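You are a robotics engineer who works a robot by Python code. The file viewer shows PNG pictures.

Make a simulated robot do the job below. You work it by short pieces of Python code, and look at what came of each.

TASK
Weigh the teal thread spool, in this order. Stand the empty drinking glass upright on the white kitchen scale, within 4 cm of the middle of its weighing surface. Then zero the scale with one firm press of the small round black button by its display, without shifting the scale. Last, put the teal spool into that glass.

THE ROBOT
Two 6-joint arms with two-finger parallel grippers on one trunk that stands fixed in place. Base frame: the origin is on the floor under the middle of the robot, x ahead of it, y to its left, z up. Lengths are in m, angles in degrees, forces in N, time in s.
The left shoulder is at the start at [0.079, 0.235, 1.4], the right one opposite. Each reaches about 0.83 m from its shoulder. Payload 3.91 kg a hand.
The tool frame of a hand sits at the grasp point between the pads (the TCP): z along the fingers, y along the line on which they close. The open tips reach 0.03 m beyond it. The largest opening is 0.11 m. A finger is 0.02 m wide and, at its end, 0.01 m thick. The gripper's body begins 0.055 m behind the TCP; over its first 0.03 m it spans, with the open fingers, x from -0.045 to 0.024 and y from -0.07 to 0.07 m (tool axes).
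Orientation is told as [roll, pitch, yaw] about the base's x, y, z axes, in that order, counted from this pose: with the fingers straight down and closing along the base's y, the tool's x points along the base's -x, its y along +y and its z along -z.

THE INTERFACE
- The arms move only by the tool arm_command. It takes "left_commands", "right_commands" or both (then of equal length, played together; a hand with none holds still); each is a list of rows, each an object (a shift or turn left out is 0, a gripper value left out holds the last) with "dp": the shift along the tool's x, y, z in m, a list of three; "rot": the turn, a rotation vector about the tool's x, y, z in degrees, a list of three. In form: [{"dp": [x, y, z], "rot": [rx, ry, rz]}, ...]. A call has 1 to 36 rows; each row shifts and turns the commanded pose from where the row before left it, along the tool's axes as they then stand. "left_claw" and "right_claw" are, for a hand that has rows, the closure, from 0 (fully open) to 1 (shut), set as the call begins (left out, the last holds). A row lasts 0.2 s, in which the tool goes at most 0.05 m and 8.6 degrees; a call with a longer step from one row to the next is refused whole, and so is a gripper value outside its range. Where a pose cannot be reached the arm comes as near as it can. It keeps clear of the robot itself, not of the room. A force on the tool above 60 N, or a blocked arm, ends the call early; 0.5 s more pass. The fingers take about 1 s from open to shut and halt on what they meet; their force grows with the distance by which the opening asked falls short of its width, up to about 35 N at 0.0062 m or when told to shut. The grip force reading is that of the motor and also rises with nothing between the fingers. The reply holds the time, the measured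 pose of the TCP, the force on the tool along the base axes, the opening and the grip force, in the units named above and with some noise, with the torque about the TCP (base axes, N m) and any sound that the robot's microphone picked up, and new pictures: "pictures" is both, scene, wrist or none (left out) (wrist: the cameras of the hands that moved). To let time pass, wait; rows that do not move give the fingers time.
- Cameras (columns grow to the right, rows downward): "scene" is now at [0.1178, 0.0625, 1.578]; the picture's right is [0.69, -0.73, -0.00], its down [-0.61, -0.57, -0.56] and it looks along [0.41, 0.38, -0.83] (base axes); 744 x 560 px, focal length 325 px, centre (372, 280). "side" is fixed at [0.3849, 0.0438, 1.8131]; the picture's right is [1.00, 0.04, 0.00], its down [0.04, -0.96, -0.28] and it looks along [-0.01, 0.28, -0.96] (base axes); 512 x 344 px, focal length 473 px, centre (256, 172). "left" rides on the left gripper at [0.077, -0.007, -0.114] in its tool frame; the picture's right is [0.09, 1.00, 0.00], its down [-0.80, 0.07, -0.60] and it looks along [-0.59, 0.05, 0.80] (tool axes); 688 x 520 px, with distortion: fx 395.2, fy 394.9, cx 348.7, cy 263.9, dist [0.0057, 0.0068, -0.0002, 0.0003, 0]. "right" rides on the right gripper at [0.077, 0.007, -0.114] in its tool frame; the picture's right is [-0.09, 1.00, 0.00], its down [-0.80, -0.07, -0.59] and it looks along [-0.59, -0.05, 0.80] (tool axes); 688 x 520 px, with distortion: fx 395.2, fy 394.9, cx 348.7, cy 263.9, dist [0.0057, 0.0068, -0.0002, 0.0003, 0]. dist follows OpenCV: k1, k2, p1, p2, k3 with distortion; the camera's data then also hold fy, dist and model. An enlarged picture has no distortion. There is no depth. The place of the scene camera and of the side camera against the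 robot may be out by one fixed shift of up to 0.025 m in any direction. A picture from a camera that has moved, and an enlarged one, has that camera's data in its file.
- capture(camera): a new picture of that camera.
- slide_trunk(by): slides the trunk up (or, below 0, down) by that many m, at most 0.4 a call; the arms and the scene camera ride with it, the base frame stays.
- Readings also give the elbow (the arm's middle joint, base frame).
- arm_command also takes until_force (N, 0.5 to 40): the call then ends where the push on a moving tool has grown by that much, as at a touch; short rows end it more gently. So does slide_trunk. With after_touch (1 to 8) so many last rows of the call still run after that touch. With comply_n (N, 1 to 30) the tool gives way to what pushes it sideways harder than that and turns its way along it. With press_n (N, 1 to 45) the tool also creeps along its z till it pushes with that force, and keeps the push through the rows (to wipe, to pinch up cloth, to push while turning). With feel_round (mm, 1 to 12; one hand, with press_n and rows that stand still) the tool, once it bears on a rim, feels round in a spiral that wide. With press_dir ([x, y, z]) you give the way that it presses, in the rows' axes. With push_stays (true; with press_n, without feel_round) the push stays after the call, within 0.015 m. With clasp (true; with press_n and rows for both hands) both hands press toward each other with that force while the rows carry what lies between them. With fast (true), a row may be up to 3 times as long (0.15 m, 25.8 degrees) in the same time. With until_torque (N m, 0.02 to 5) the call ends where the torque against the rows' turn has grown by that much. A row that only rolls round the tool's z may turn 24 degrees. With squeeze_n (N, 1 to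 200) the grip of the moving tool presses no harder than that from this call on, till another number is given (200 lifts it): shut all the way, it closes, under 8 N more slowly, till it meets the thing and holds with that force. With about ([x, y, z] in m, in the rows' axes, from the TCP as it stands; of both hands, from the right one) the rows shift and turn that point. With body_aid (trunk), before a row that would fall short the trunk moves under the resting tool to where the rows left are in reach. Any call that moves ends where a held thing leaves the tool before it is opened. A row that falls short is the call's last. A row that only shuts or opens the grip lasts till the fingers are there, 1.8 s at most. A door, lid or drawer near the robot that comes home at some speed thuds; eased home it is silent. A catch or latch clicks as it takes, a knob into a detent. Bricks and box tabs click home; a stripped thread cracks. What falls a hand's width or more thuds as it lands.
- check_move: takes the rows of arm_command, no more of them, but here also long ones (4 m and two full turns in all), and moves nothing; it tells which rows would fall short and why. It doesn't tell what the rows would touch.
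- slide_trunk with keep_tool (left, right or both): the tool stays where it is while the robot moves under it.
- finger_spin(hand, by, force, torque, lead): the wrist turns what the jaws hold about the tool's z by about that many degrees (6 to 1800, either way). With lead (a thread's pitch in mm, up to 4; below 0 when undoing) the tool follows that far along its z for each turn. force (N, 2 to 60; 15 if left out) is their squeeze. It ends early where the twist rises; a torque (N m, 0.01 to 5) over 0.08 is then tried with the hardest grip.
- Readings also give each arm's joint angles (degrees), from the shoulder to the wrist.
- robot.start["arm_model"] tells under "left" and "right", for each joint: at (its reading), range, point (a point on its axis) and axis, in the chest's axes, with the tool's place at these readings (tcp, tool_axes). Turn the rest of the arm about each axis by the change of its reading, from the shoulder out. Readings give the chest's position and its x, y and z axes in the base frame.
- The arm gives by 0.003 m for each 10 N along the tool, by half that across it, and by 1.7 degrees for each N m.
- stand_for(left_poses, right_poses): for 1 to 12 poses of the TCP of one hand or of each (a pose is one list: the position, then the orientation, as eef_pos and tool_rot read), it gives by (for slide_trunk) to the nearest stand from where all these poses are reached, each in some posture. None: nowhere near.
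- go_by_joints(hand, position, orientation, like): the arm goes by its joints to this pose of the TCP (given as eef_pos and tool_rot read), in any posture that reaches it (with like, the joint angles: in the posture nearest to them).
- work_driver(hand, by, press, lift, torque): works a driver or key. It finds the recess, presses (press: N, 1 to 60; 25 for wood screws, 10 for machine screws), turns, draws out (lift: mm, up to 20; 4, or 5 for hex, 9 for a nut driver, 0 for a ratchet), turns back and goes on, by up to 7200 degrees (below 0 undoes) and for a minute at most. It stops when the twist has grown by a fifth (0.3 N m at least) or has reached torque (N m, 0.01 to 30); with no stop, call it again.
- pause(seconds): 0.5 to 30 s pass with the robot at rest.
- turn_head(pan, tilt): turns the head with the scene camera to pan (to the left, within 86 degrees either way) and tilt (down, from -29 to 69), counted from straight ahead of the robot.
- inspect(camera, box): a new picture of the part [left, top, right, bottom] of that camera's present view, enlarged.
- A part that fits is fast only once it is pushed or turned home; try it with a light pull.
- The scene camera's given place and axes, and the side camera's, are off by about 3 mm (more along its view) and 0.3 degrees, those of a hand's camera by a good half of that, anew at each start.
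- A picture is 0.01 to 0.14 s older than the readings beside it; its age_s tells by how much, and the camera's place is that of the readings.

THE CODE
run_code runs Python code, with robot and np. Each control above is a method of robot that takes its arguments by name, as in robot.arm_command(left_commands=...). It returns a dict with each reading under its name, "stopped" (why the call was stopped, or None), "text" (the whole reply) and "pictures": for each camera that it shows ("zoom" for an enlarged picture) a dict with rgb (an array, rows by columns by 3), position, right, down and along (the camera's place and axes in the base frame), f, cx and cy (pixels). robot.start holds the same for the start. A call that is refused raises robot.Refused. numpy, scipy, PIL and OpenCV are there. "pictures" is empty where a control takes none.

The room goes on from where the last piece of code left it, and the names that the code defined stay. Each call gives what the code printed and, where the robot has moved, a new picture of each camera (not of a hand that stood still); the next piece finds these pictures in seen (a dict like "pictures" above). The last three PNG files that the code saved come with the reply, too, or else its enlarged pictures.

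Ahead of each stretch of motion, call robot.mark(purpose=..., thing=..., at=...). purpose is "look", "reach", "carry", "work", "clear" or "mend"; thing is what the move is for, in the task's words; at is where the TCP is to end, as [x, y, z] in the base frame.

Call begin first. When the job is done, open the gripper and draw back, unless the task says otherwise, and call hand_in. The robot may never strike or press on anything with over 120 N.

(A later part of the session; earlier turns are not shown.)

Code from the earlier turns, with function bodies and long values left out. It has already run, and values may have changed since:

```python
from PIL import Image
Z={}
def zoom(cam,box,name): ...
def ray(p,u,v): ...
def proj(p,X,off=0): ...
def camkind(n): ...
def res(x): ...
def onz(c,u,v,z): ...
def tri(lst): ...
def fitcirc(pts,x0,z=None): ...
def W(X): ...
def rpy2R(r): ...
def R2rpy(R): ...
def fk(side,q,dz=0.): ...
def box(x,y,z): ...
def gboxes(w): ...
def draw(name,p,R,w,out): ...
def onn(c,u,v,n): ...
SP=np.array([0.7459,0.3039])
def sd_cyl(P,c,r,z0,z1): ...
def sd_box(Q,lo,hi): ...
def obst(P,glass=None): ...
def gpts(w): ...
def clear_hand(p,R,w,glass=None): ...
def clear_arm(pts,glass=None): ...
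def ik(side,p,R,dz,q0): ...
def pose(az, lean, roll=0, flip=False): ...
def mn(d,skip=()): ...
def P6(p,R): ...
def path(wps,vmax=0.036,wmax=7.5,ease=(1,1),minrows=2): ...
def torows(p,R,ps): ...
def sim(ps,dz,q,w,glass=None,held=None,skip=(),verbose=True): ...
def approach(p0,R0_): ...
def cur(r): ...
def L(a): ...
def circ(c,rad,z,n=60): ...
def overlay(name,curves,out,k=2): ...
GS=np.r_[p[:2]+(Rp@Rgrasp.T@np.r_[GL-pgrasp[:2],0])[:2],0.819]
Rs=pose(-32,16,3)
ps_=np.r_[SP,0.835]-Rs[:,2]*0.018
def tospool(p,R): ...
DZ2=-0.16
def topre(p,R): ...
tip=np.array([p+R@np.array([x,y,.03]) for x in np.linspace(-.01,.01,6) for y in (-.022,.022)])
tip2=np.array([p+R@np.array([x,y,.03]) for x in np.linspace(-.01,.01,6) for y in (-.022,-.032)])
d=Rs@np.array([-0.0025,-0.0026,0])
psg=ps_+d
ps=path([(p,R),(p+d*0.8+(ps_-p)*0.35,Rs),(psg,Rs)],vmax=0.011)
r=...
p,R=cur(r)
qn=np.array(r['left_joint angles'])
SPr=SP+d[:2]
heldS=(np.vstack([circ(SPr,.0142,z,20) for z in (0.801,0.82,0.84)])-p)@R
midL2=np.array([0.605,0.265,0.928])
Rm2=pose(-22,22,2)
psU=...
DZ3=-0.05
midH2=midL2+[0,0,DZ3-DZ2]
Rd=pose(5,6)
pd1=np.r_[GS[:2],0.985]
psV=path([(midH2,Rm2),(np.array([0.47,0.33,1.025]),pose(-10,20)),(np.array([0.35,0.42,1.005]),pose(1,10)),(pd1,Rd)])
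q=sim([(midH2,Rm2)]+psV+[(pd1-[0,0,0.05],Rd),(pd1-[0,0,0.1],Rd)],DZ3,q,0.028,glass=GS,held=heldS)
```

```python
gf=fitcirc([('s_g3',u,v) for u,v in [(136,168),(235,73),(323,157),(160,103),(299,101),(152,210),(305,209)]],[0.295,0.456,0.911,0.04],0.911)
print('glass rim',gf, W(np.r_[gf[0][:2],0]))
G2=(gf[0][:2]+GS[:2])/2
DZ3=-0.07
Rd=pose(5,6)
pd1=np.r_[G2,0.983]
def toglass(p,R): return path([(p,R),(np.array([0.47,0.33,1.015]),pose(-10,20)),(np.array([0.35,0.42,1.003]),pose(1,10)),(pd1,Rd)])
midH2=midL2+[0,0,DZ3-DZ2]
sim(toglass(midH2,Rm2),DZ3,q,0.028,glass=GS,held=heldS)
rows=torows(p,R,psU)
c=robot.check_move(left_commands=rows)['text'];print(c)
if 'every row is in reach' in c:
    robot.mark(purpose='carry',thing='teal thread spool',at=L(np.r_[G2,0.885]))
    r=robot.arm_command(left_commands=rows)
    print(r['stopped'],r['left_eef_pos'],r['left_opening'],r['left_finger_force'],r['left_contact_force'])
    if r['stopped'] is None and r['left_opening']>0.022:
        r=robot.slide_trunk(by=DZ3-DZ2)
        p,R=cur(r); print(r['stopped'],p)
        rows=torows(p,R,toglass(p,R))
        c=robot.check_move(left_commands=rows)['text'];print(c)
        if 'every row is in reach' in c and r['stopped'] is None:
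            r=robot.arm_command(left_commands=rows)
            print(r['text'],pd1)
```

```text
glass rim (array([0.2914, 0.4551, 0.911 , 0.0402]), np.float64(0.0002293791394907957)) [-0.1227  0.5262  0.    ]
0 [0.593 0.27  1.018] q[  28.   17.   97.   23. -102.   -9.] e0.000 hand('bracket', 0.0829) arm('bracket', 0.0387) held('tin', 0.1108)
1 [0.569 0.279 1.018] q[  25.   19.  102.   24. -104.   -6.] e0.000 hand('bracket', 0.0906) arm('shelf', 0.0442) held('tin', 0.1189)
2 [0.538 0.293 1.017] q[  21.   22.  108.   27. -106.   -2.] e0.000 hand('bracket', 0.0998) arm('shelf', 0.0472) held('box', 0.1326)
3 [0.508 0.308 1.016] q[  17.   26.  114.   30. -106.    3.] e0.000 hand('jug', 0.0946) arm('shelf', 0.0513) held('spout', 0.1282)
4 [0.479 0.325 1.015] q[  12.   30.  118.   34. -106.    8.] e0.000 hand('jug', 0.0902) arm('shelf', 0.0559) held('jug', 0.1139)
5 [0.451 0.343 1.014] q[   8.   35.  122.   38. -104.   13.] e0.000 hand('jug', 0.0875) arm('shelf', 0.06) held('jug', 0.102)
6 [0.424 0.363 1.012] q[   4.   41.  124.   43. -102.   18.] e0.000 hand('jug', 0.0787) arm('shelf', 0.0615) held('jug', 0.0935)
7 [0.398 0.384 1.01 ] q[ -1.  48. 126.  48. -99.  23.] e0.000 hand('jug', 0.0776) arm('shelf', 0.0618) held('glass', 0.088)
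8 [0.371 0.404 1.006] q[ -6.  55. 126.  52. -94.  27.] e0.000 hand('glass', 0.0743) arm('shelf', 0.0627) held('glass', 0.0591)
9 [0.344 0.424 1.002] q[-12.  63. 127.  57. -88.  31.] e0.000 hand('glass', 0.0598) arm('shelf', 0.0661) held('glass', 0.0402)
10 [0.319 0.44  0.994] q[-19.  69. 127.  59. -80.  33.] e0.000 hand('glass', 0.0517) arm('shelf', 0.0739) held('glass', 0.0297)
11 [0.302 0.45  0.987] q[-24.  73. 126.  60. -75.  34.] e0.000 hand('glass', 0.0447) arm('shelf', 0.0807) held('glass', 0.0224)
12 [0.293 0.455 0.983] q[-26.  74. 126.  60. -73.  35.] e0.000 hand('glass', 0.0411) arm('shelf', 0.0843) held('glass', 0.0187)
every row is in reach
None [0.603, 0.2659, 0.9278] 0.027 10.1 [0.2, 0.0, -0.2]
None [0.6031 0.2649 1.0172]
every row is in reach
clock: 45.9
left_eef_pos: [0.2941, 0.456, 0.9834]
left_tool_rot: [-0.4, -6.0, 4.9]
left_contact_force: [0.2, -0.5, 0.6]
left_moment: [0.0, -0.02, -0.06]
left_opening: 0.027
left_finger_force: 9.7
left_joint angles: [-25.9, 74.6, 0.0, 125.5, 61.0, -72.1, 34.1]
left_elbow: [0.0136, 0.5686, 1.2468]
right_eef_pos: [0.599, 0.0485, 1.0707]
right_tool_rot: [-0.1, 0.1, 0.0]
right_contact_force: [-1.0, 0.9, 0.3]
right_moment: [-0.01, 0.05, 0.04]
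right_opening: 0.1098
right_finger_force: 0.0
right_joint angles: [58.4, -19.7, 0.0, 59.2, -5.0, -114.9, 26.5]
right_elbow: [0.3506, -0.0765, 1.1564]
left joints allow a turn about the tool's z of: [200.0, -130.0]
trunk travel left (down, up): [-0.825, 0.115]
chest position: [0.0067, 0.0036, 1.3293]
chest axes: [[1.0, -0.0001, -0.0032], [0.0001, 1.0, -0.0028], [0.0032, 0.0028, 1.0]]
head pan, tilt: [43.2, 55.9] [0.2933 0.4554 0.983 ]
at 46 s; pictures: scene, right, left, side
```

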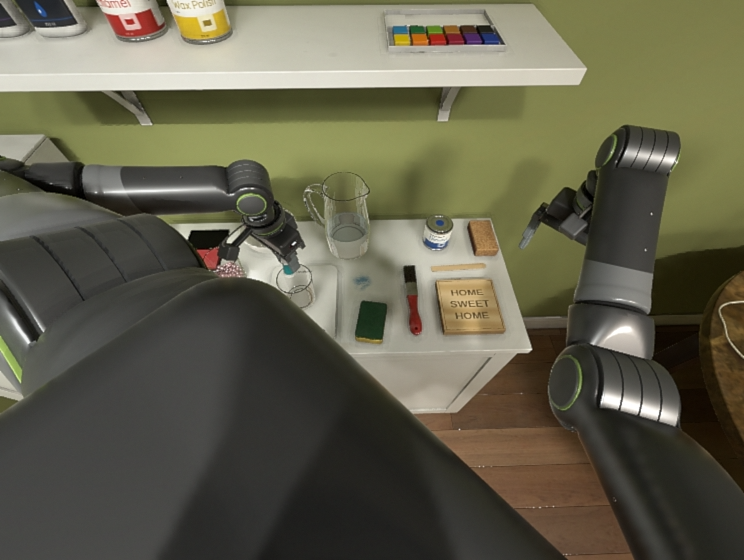

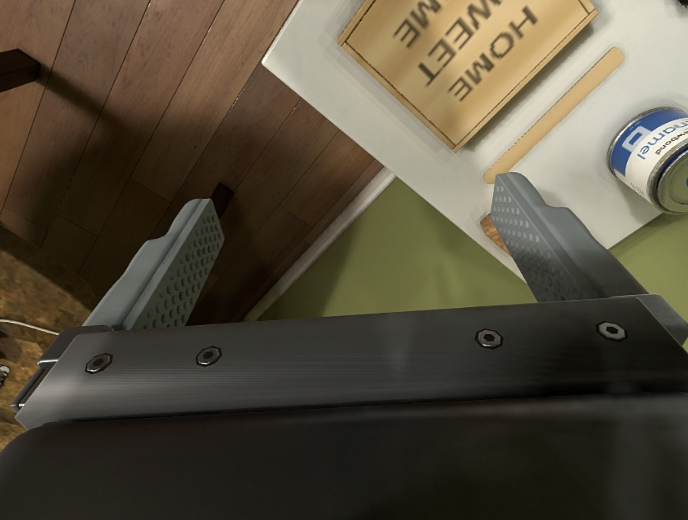

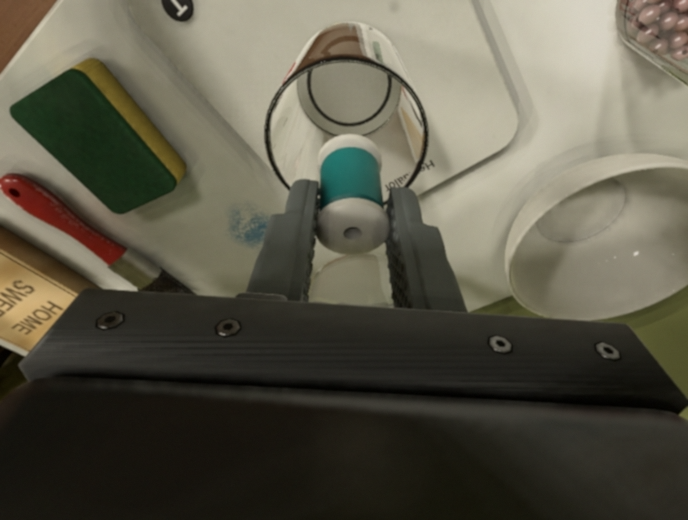

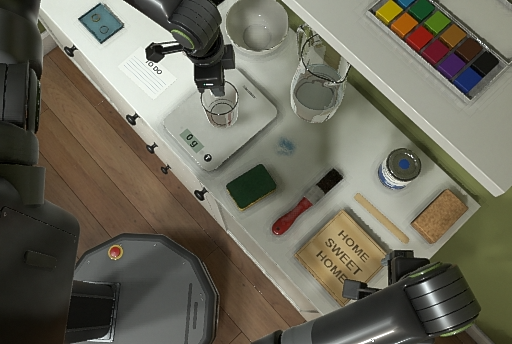

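```python
p,R=cur(r)
zoom('left',[230,10,470,270],'l_d')
tip=np.array([p+R@np.array([x,y,.03]) for x in np.linspace(-.01,.01,6) for y in (-.0135,.0135)])
overlay('l_d',[circ(G2,.04,.911),circ(G2,.035,.819),tip,heldS[[*range(0,20),*range(40,60)]]@R.T+p],'o1.png')
zoom('scene',[250,230,340,320],'c_d')
tip2=np.array([p+R@np.array([x,y,.03]) for x in np.linspace(-.01,.01,6) for y in (-.0135,-.0235)])
overlay('c_d',[circ(G2,.04,.911),tip2],'o2.png')
zoom('side',[185,65,265,135],'s_d')
overlay('s_d',[circ(G2,.04,.911),tip2],'o3.png')
import os
for f in ['o1.png','o2.png','o3.png']: Image.open(f).copy().save('v'+f)
```

```text
l_d (516, 688, 3) {'position': array([0.2059, 0.4423, 1.0912]), 'right': array([-0.1707,  0.9852, -0.016 ]), 'down': array([0.727 , 0.137 , 0.6728]), 'along': array([ 0.665 ,  0.1033, -0.7397]), 'f': 786.8, 'cx': 341.4, 'cy': 503.7, 'age_s': 0.119}
c_d (560, 744, 3) {'position': array([0.117 , 0.0626, 1.5075]), 'right': array([ 0.6849, -0.7286, -0.0002]), 'down': array([-0.6051, -0.5687, -0.5571]), 'along': array([ 0.4058,  0.3816, -0.8305]), 'f': 2024.3, 'cx': 851.1, 'cy': 311.1, 'age_s': 0.107}
s_d (344, 512, 3) {'position': array([0.3849, 0.0438, 1.8131]), 'right': array([0.999 , 0.0442, 0.    ]), 'down': array([ 0.0424, -0.9597, -0.2777]), 'along': array([-0.0123,  0.2774, -0.9607]), 'f': 2322.3, 'cx': 408.3, 'cy': 525.8, 'age_s': 0.117}
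at 46 s; pictures: vo1.png, vo2.png, vo3.png
```

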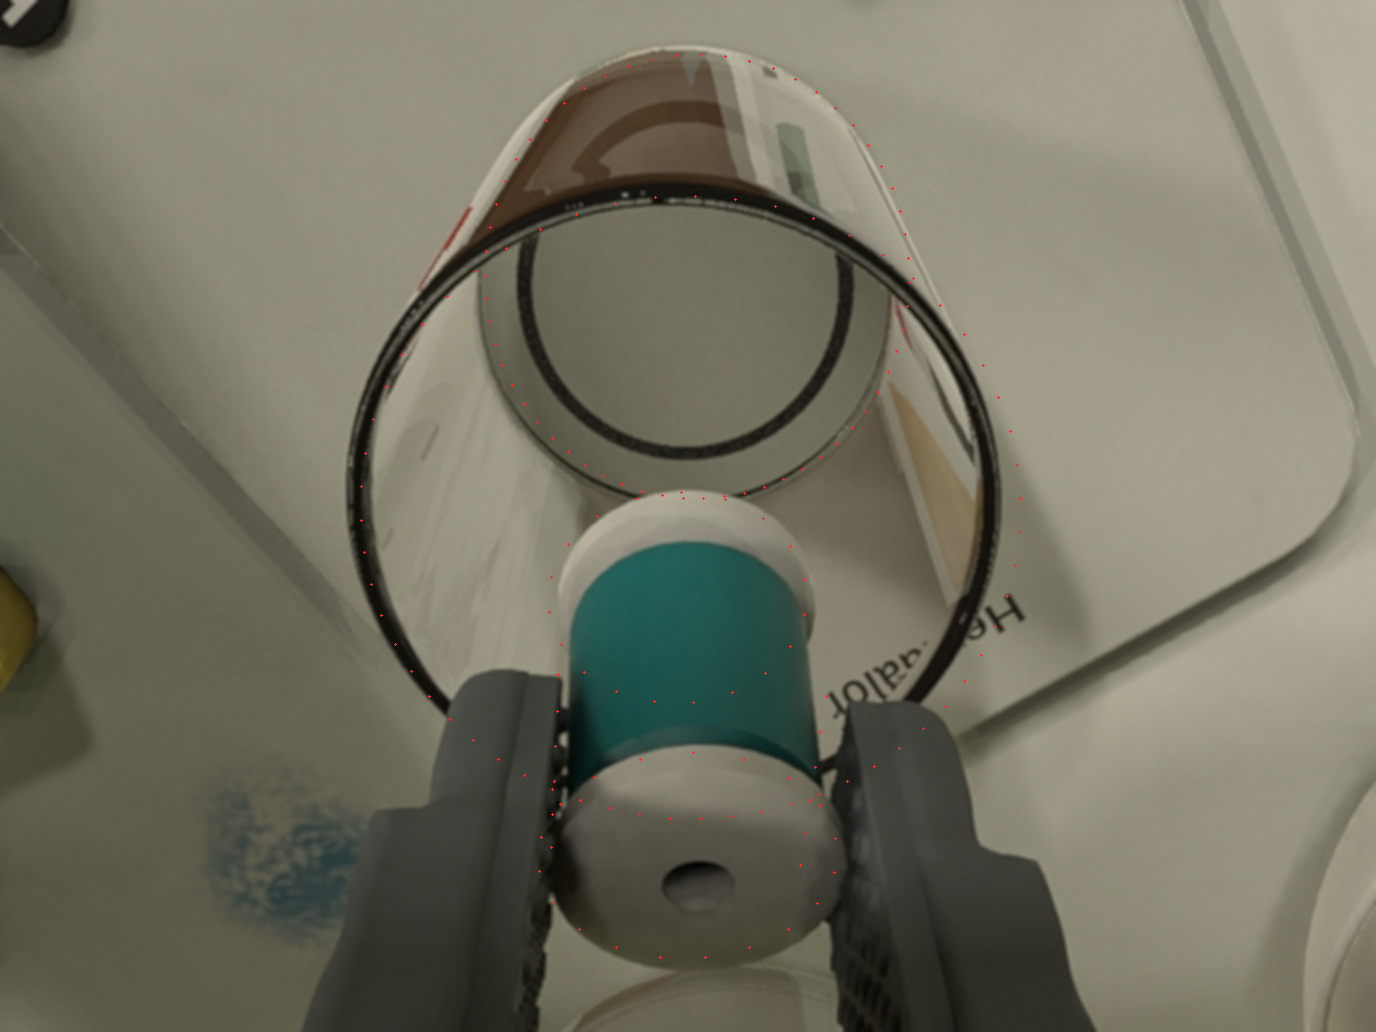

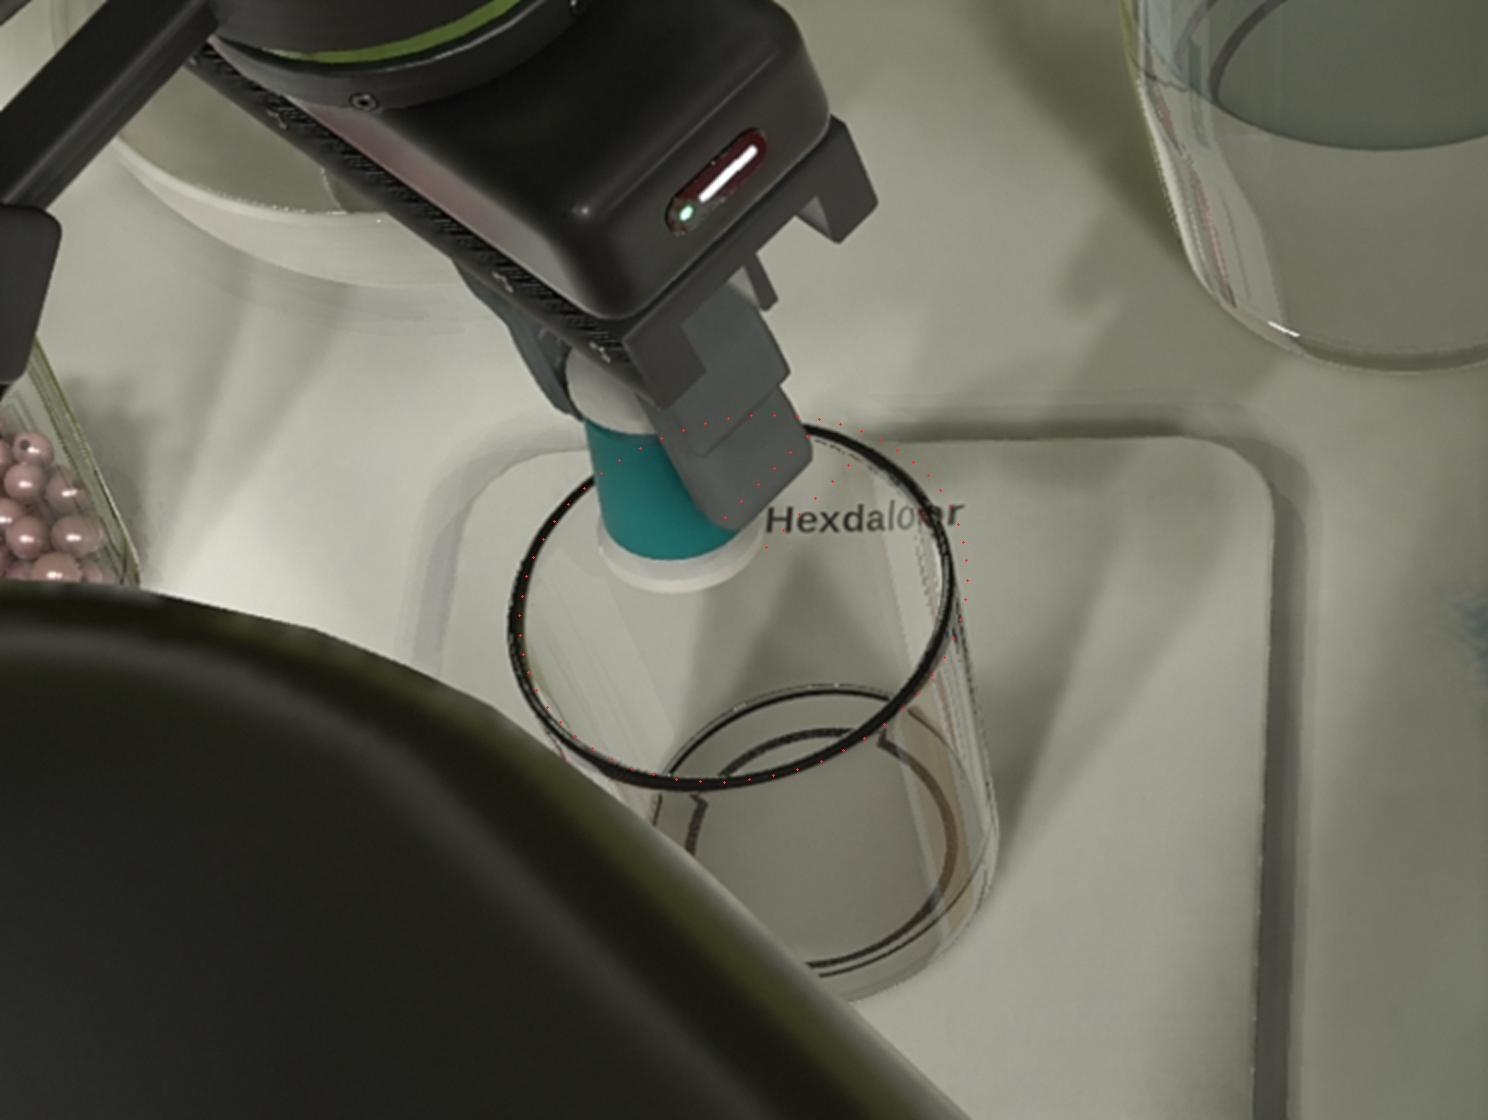

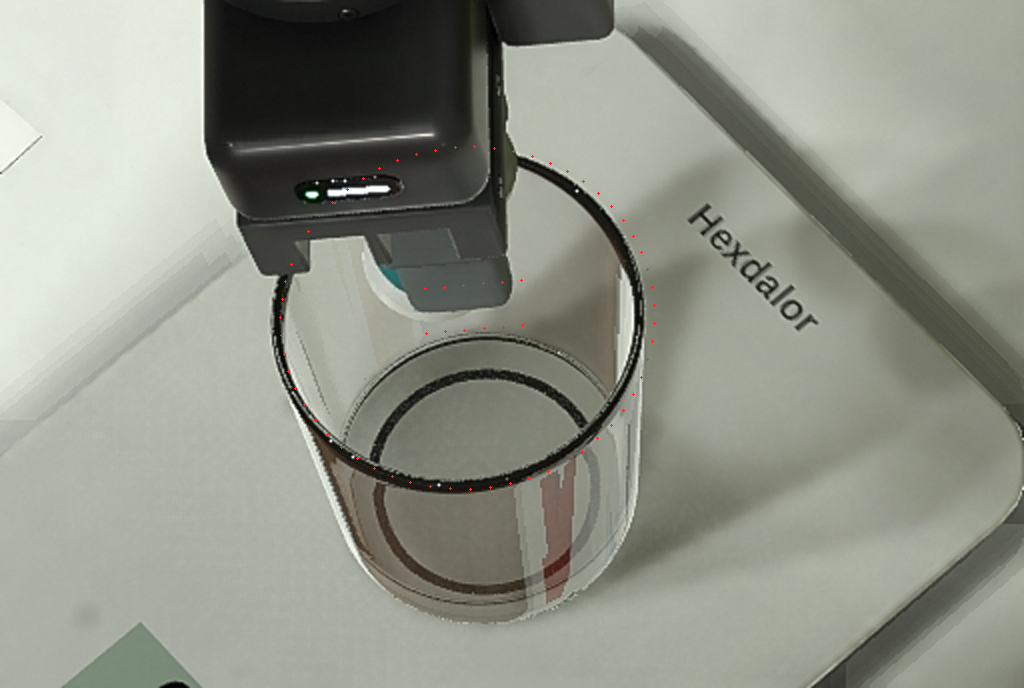

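```python
p,R=cur(r)
G3=G2+np.array([-0.0006,-0.003])
ps=path([(p,R),(np.r_[G3,0.955],Rd),(np.r_[G3,0.912],Rd)],vmax=0.018)
r=robot.arm_command(left_commands=torows(p,R,ps))
print(r['stopped'],r['left_eef_pos'],G3,r['left_contact_force'])
p,R=cur(r)
if r['stopped'] is None and np.linalg.norm(r['left_contact_force'])<2:
    zs_=[0.907,0.902,0.897,0.893,0.890,0.888,0.886,0.884,0.882,0.880,0.878,0.876]
    ps=[(np.r_[p[:2]+(G3-p[:2])*min(1,(i+1)/3),z],R) for i,z in enumerate(zs_)]
    r=robot.arm_command(left_commands=torows(p,R,ps),until_force=2.0)
print(r['text'])
zoom('side',[160,65,265,175],'s_in')
zoom('scene',[250,230,340,320],'c_in')
```

```text
None [0.2936, 0.4523, 0.9114] [0.2927 0.4524] [0.3, -0.4, -0.8]
clock: 50.1
left_eef_pos: [0.2927, 0.4524, 0.8837]
left_tool_rot: [0.3, -6.0, 4.8]
left_contact_force: [0.2, 0.0, 0.6]
left_moment: [-0.02, 0.0, 0.0]
left_opening: 0.027
left_finger_force: 10.2
left_joint angles: [-21.9, 49.1, 0.0, 114.0, 43.7, -79.2, 17.7]
left_elbow: [-0.0128, 0.4958, 1.1118]
right_eef_pos: [0.599, 0.0486, 1.0707]
right_tool_rot: [-0.1, 0.1, 0.0]
right_contact_force: [0.3, 0.6, -0.1]
right_moment: [-0.01, -0.01, 0.04]
right_opening: 0.1098
right_finger_force: 0.1
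right_joint angles: [58.5, -19.7, 0.0, 59.1, -5.0, -114.9, 26.5]
right_elbow: [0.3522, -0.0749, 1.1617]
left joints allow a turn about the tool's z of: [190.0, -150.0]
trunk travel left (down, up): [-0.824, 0.116]
chest position: [0.0067, 0.0033, 1.3293]
chest axes: [[1.0, 0.0, -0.0032], [0.0, 1.0, -0.0025], [0.0032, 0.0025, 1.0]]
head pan, tilt: [43.2, 55.9]
stopped in row 10 (left hand): the force on the tool changed by as much as was asked; the commanded pose now lies on the row's line, as far along as the tool got
s_in (344, 512, 3) {'position': array([0.3849, 0.0438, 1.8131]), 'right': array([0.999 , 0.0442, 0.    ]), 'down': array([ 0.0424, -0.9597, -0.2777]), 'along': array([-0.0123,  0.2774, -0.9607]), 'f': 1477.8, 'cx': 392.0, 'cy': 334.6, 'age_s': 0.118}
c_in (560, 744, 3) {'position': array([0.1169, 0.0622, 1.5075]), 'right': array([ 0.685 , -0.7286, -0.0003]), 'down': array([-0.6051, -0.5686, -0.5572]), 'along': array([ 0.4058,  0.3819, -0.8304]), 'f': 2024.3, 'cx': 851.1, 'cy': 311.1, 'age_s': 0.109}
at 50 s; pictures: scene, left, side, s_in.png, c_in.png
```

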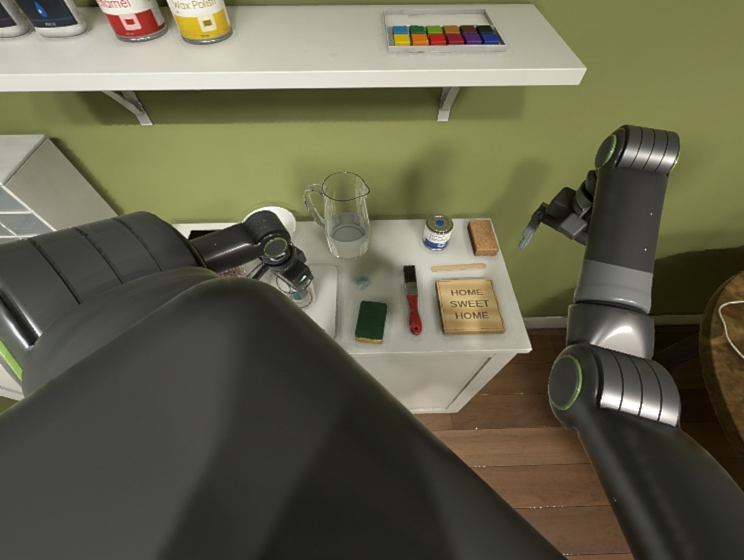

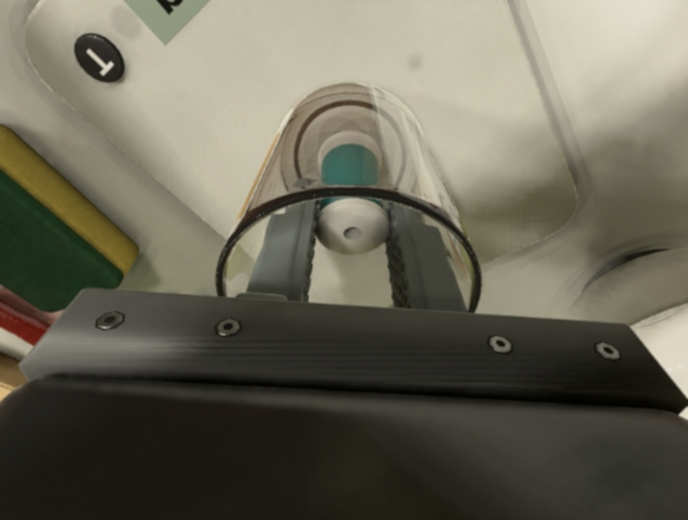

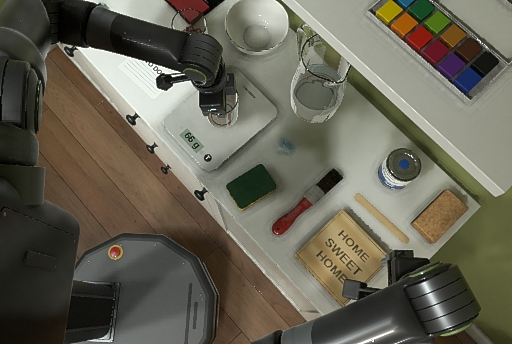

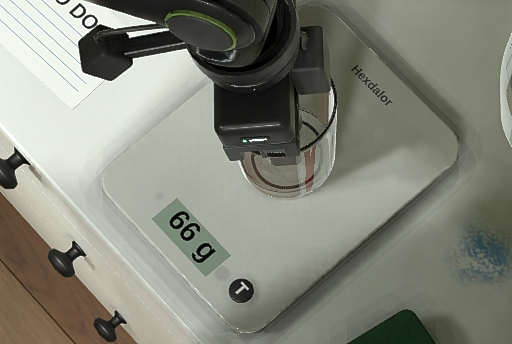

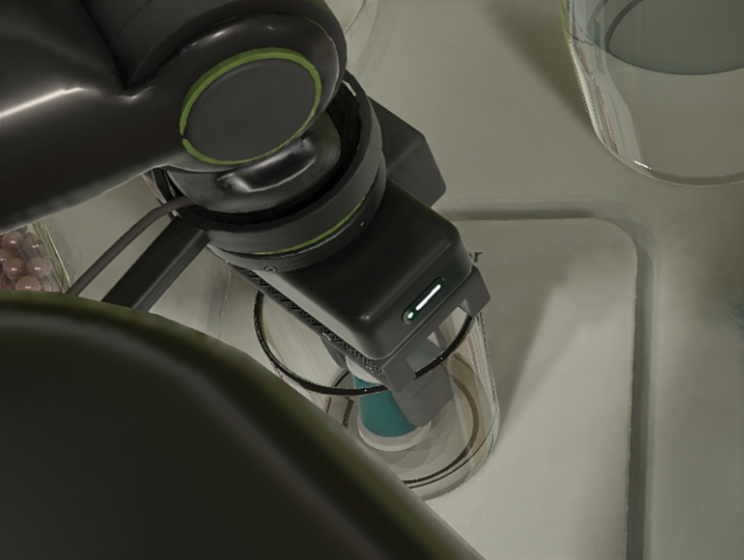

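```python
p,R=cur(r); qn=np.array(r['left_joint angles'])
up=np.r_[p[:2],0.965]; endp=np.array([0.335,0.385,1.035]); Re=pose(5,14)
psO=path([(p,R),(up,R)],vmax=0.018,ease=(1,0))
psE=path([(up,R),(np.array([0.302,0.438,1.005]),pose(5,9)),(endp,Re)],vmax=0.028,ease=(0,1))
sim(psE,DZ3,qn,0.11,glass=GS)
c=robot.check_move(left_commands=torows(p,R,psO+psE))['text'];print(c)
robot.mark(purpose='clear',thing='teal thread spool',at=L(endp))
r=robot.arm_command(left_commands=[{}],left_claw=0.685,squeeze_n=200)
print(r['left_opening'],r['left_contact_force'],r['left_finger_force'])
if r['left_opening']>0.031:
    r=robot.arm_command(left_commands=torows(p,R,psO))
    print(r['stopped'],r['left_eef_pos'],r['left_contact_force'])
    if r['stopped'] is None and 'every row is in reach' in c:
        r=robot.arm_command(left_commands=torows(*cur(r),psE),left_claw=0.0)
print(r['text'])
zoom('side',[150,55,290,180],'s_end')
zoom('left',[250,0,600,260],'l_end')
```

```text
0 [0.296 0.447 0.988] q[-26.  74. 128.  59. -73.  36.] e0.000 hand('glass', 0.046) arm('shelf', 0.0851)
1 [0.303 0.436 1.007] q[-25.  77. 131.  60. -72.  41.] e0.000 hand('glass', 0.0651) arm('shelf', 0.0744)
2 [0.313 0.42  1.022] q[-21.  76. 134.  59. -76.  43.] e0.000 hand('glass', 0.0792) arm('shelf', 0.071)
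3 [0.324 0.403 1.03 ] q[-16.  70. 136.  57. -83.  44.] e0.000 hand('glass', 0.088) arm('shelf', 0.0724)
4 [0.331 0.391 1.034] q[-12.  65. 137.  55. -89.  44.] e0.000 hand('glass', 0.0914) arm('shelf', 0.0752)
5 [0.335 0.385 1.035] q[-11.  62. 138.  54. -92.  43.] e0.000 hand('glass', 0.0925) arm('shelf', 0.0771)
every row is in reach
0.0349 [0.9, -0.8, -0.5] 0.0
None [0.2927, 0.4509, 0.9657] [0.3, -0.2, 0.4]
clock: 53.9
left_eef_pos: [0.3345, 0.387, 1.0357]
left_tool_rot: [-0.2, -13.9, 5.4]
left_contact_force: [-0.1, 0.0, 0.5]
left_moment: [-0.02, -0.01, -0.01]
left_opening: 0.1095
left_finger_force: 0.0
left_joint angles: [-11.1, 63.7, 0.0, 137.4, 54.2, -90.9, 44.0]
left_elbow: [0.0518, 0.5499, 1.1754]
right_eef_pos: [0.599, 0.0484, 1.0707]
right_tool_rot: [-0.1, 0.1, 0.0]
right_contact_force: [0.2, 0.2, -0.5]
right_moment: [0.03, 0.0, -0.01]
right_opening: 0.1098
right_finger_force: 0.0
right_joint angles: [58.4, -19.8, 0.0, 59.3, -5.1, -115.0, 26.5]
right_elbow: [0.3537, -0.0761, 1.1577]
left joints allow a turn about the tool's z of: [210.0, -120.0]
trunk travel left (down, up): [-0.824, 0.116]
chest position: [0.0071, 0.0032, 1.3294]
chest axes: [[1.0, 0.0, -0.0036], [0.0, 1.0, -0.0025], [0.0036, 0.0025, 1.0]]
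head pan, tilt: [43.2, 55.9]
s_end (344, 512, 3) {'position': array([0.3849, 0.0438, 1.8131]), 'right': array([0.999 , 0.0442, 0.    ]), 'down': array([ 0.0424, -0.9597, -0.2777]), 'along': array([-0.0123,  0.2774, -0.9607]), 'f': 1300.5, 'cx': 355.1, 'cy': 322.0, 'age_s': 0.097}
l_end (516, 688, 3) {'position': array([0.2326, 0.371 , 1.129 ]), 'right': array([-0.1793,  0.9835, -0.0231]), 'down': array([0.6265, 0.1323, 0.7681]), 'along': array([ 0.7586,  0.1233, -0.6398]), 'f': 779.2, 'cx': 194.4, 'cy': 519.5, 'age_s': 0.099}
at 54 s; pictures: scene, left, side, s_end.png, l_end.png
```

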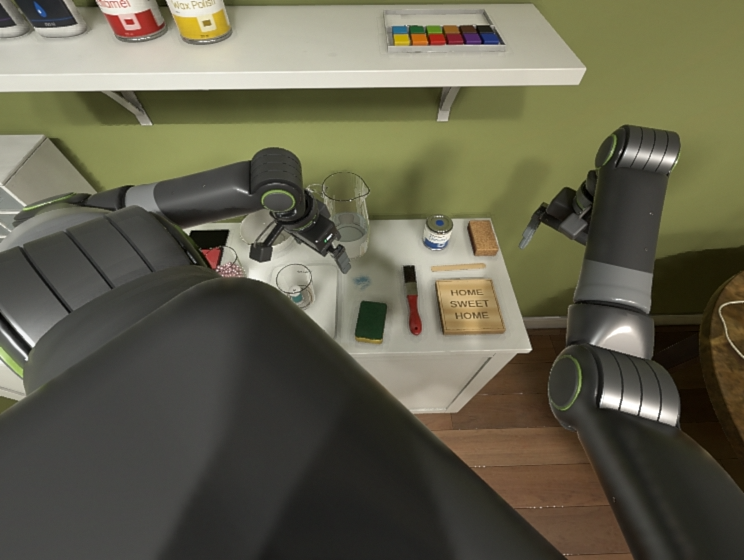

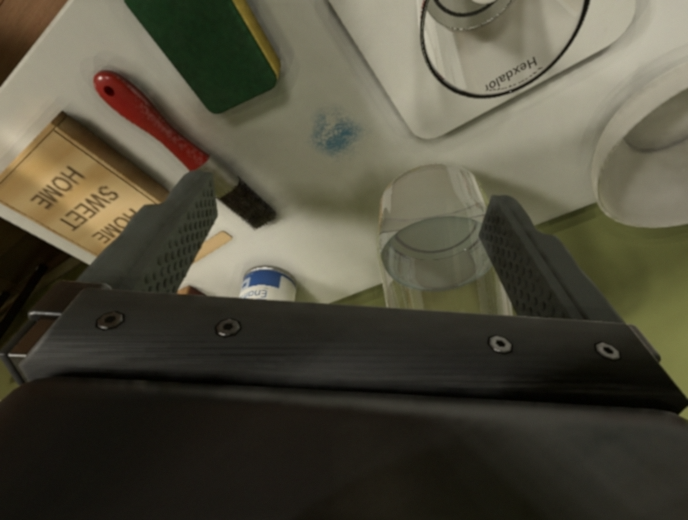

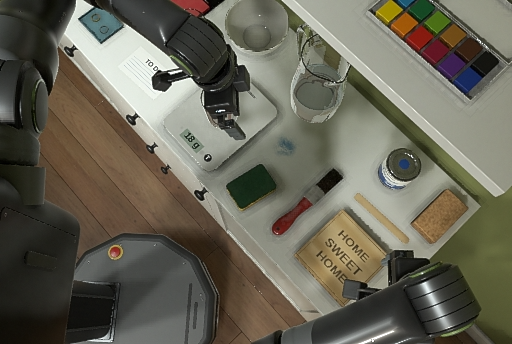

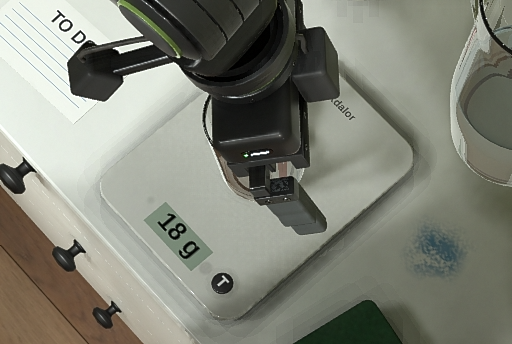

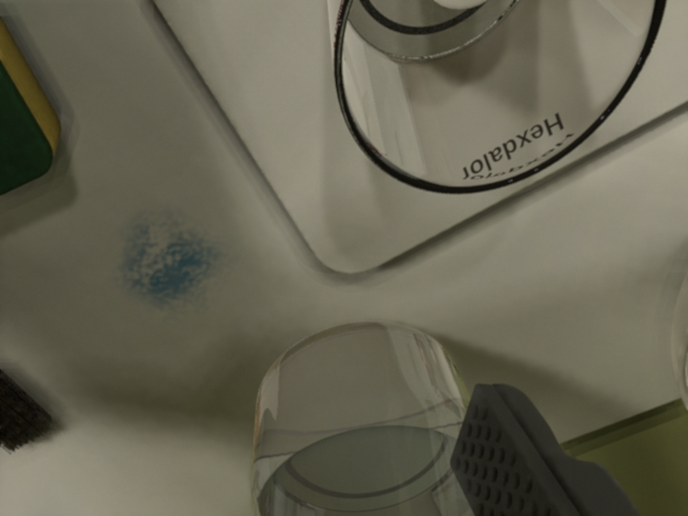

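```python
zoom('scene',[250,240,345,325],'c_end')
now=robot.capture(camera='side')['pictures']['side']['rgb']
a=Z['side0']['rgb']
Image.fromarray(np.vstack([a,now])).resize((1024,1376),Image.BICUBIC).save('cmp.png')
print('button then/now',onz('s_btn',315,218,0.821),onz('s_end',222,283,0.821))
print('glass t,n',W(np.r_[gf[0][:2],0]),'scale middle -0.1215, 0.519')
```

```text
c_end (560, 744, 3) {'position': array([0.1175, 0.0621, 1.5075]), 'right': array([ 0.685 , -0.7286, -0.0006]), 'down': array([-0.6053, -0.5686, -0.5571]), 'along': array([ 0.4055,  0.382 , -0.8305]), 'f': 2143.4, 'cx': 862.8, 'cy': 263.5, 'age_s': 0.12}
button then/now [0.2655 0.3496 0.821 ] [0.265  0.3489 0.821 ]
glass t,n [-0.1227  0.5262  0.    ] scale middle -0.1215, 0.519
at 54 s; pictures: c_end.png, cmp.png
```

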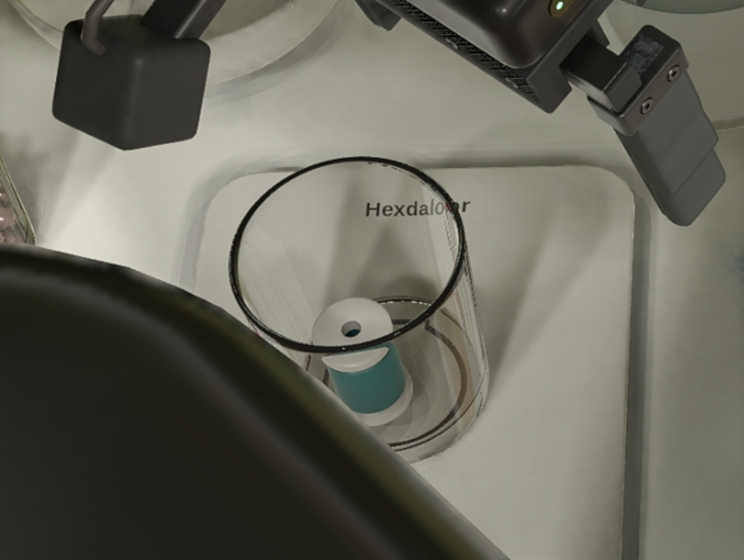

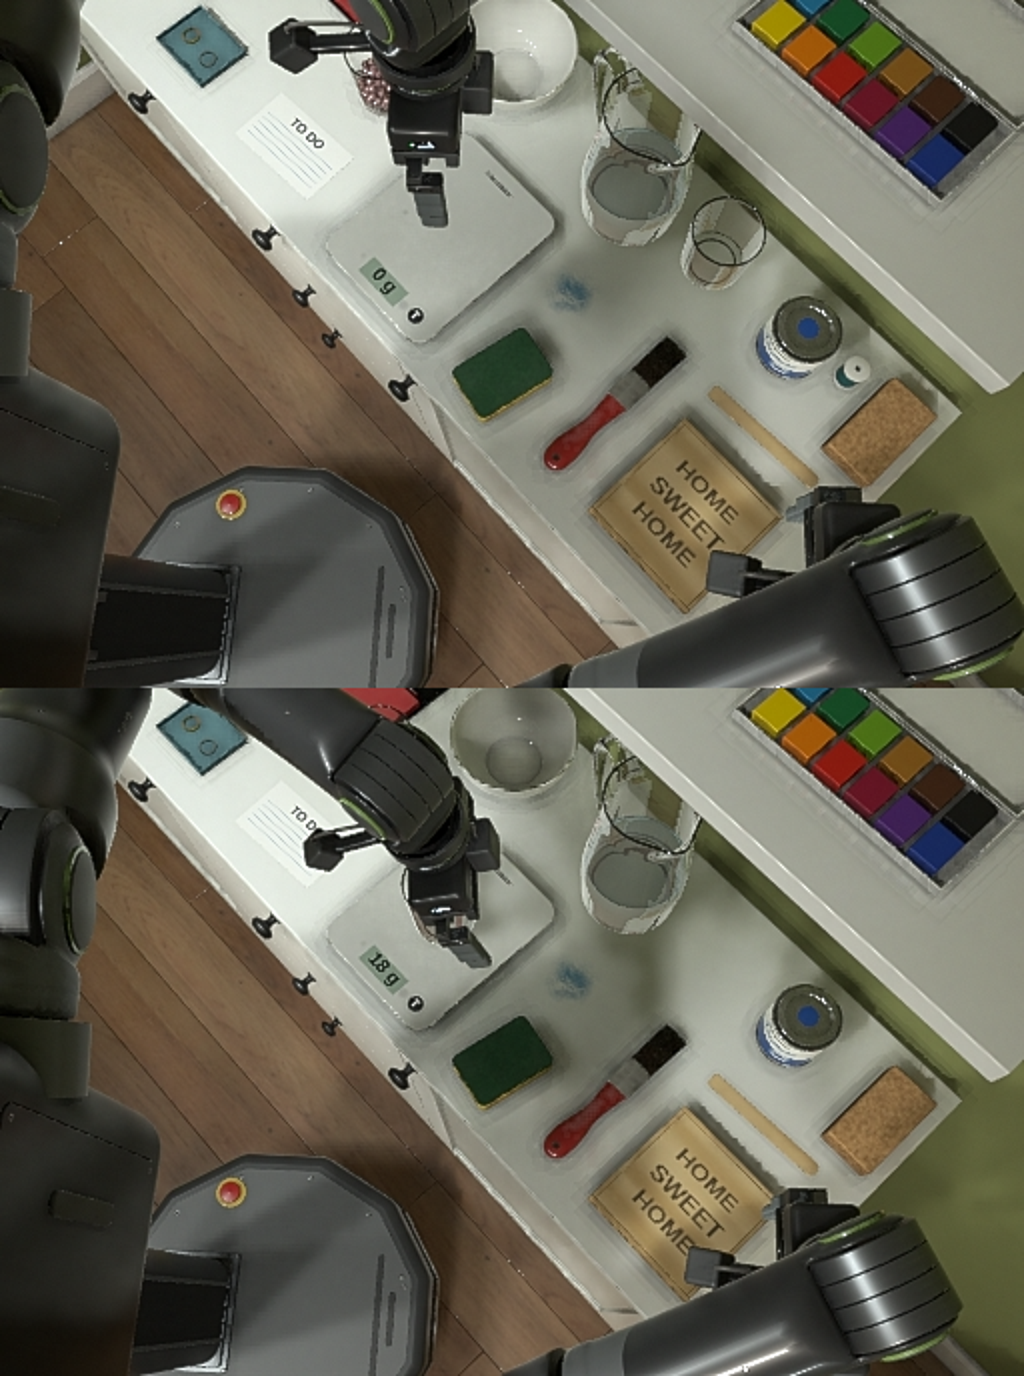

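Request:
hand_in()

```text
Handed in.
```

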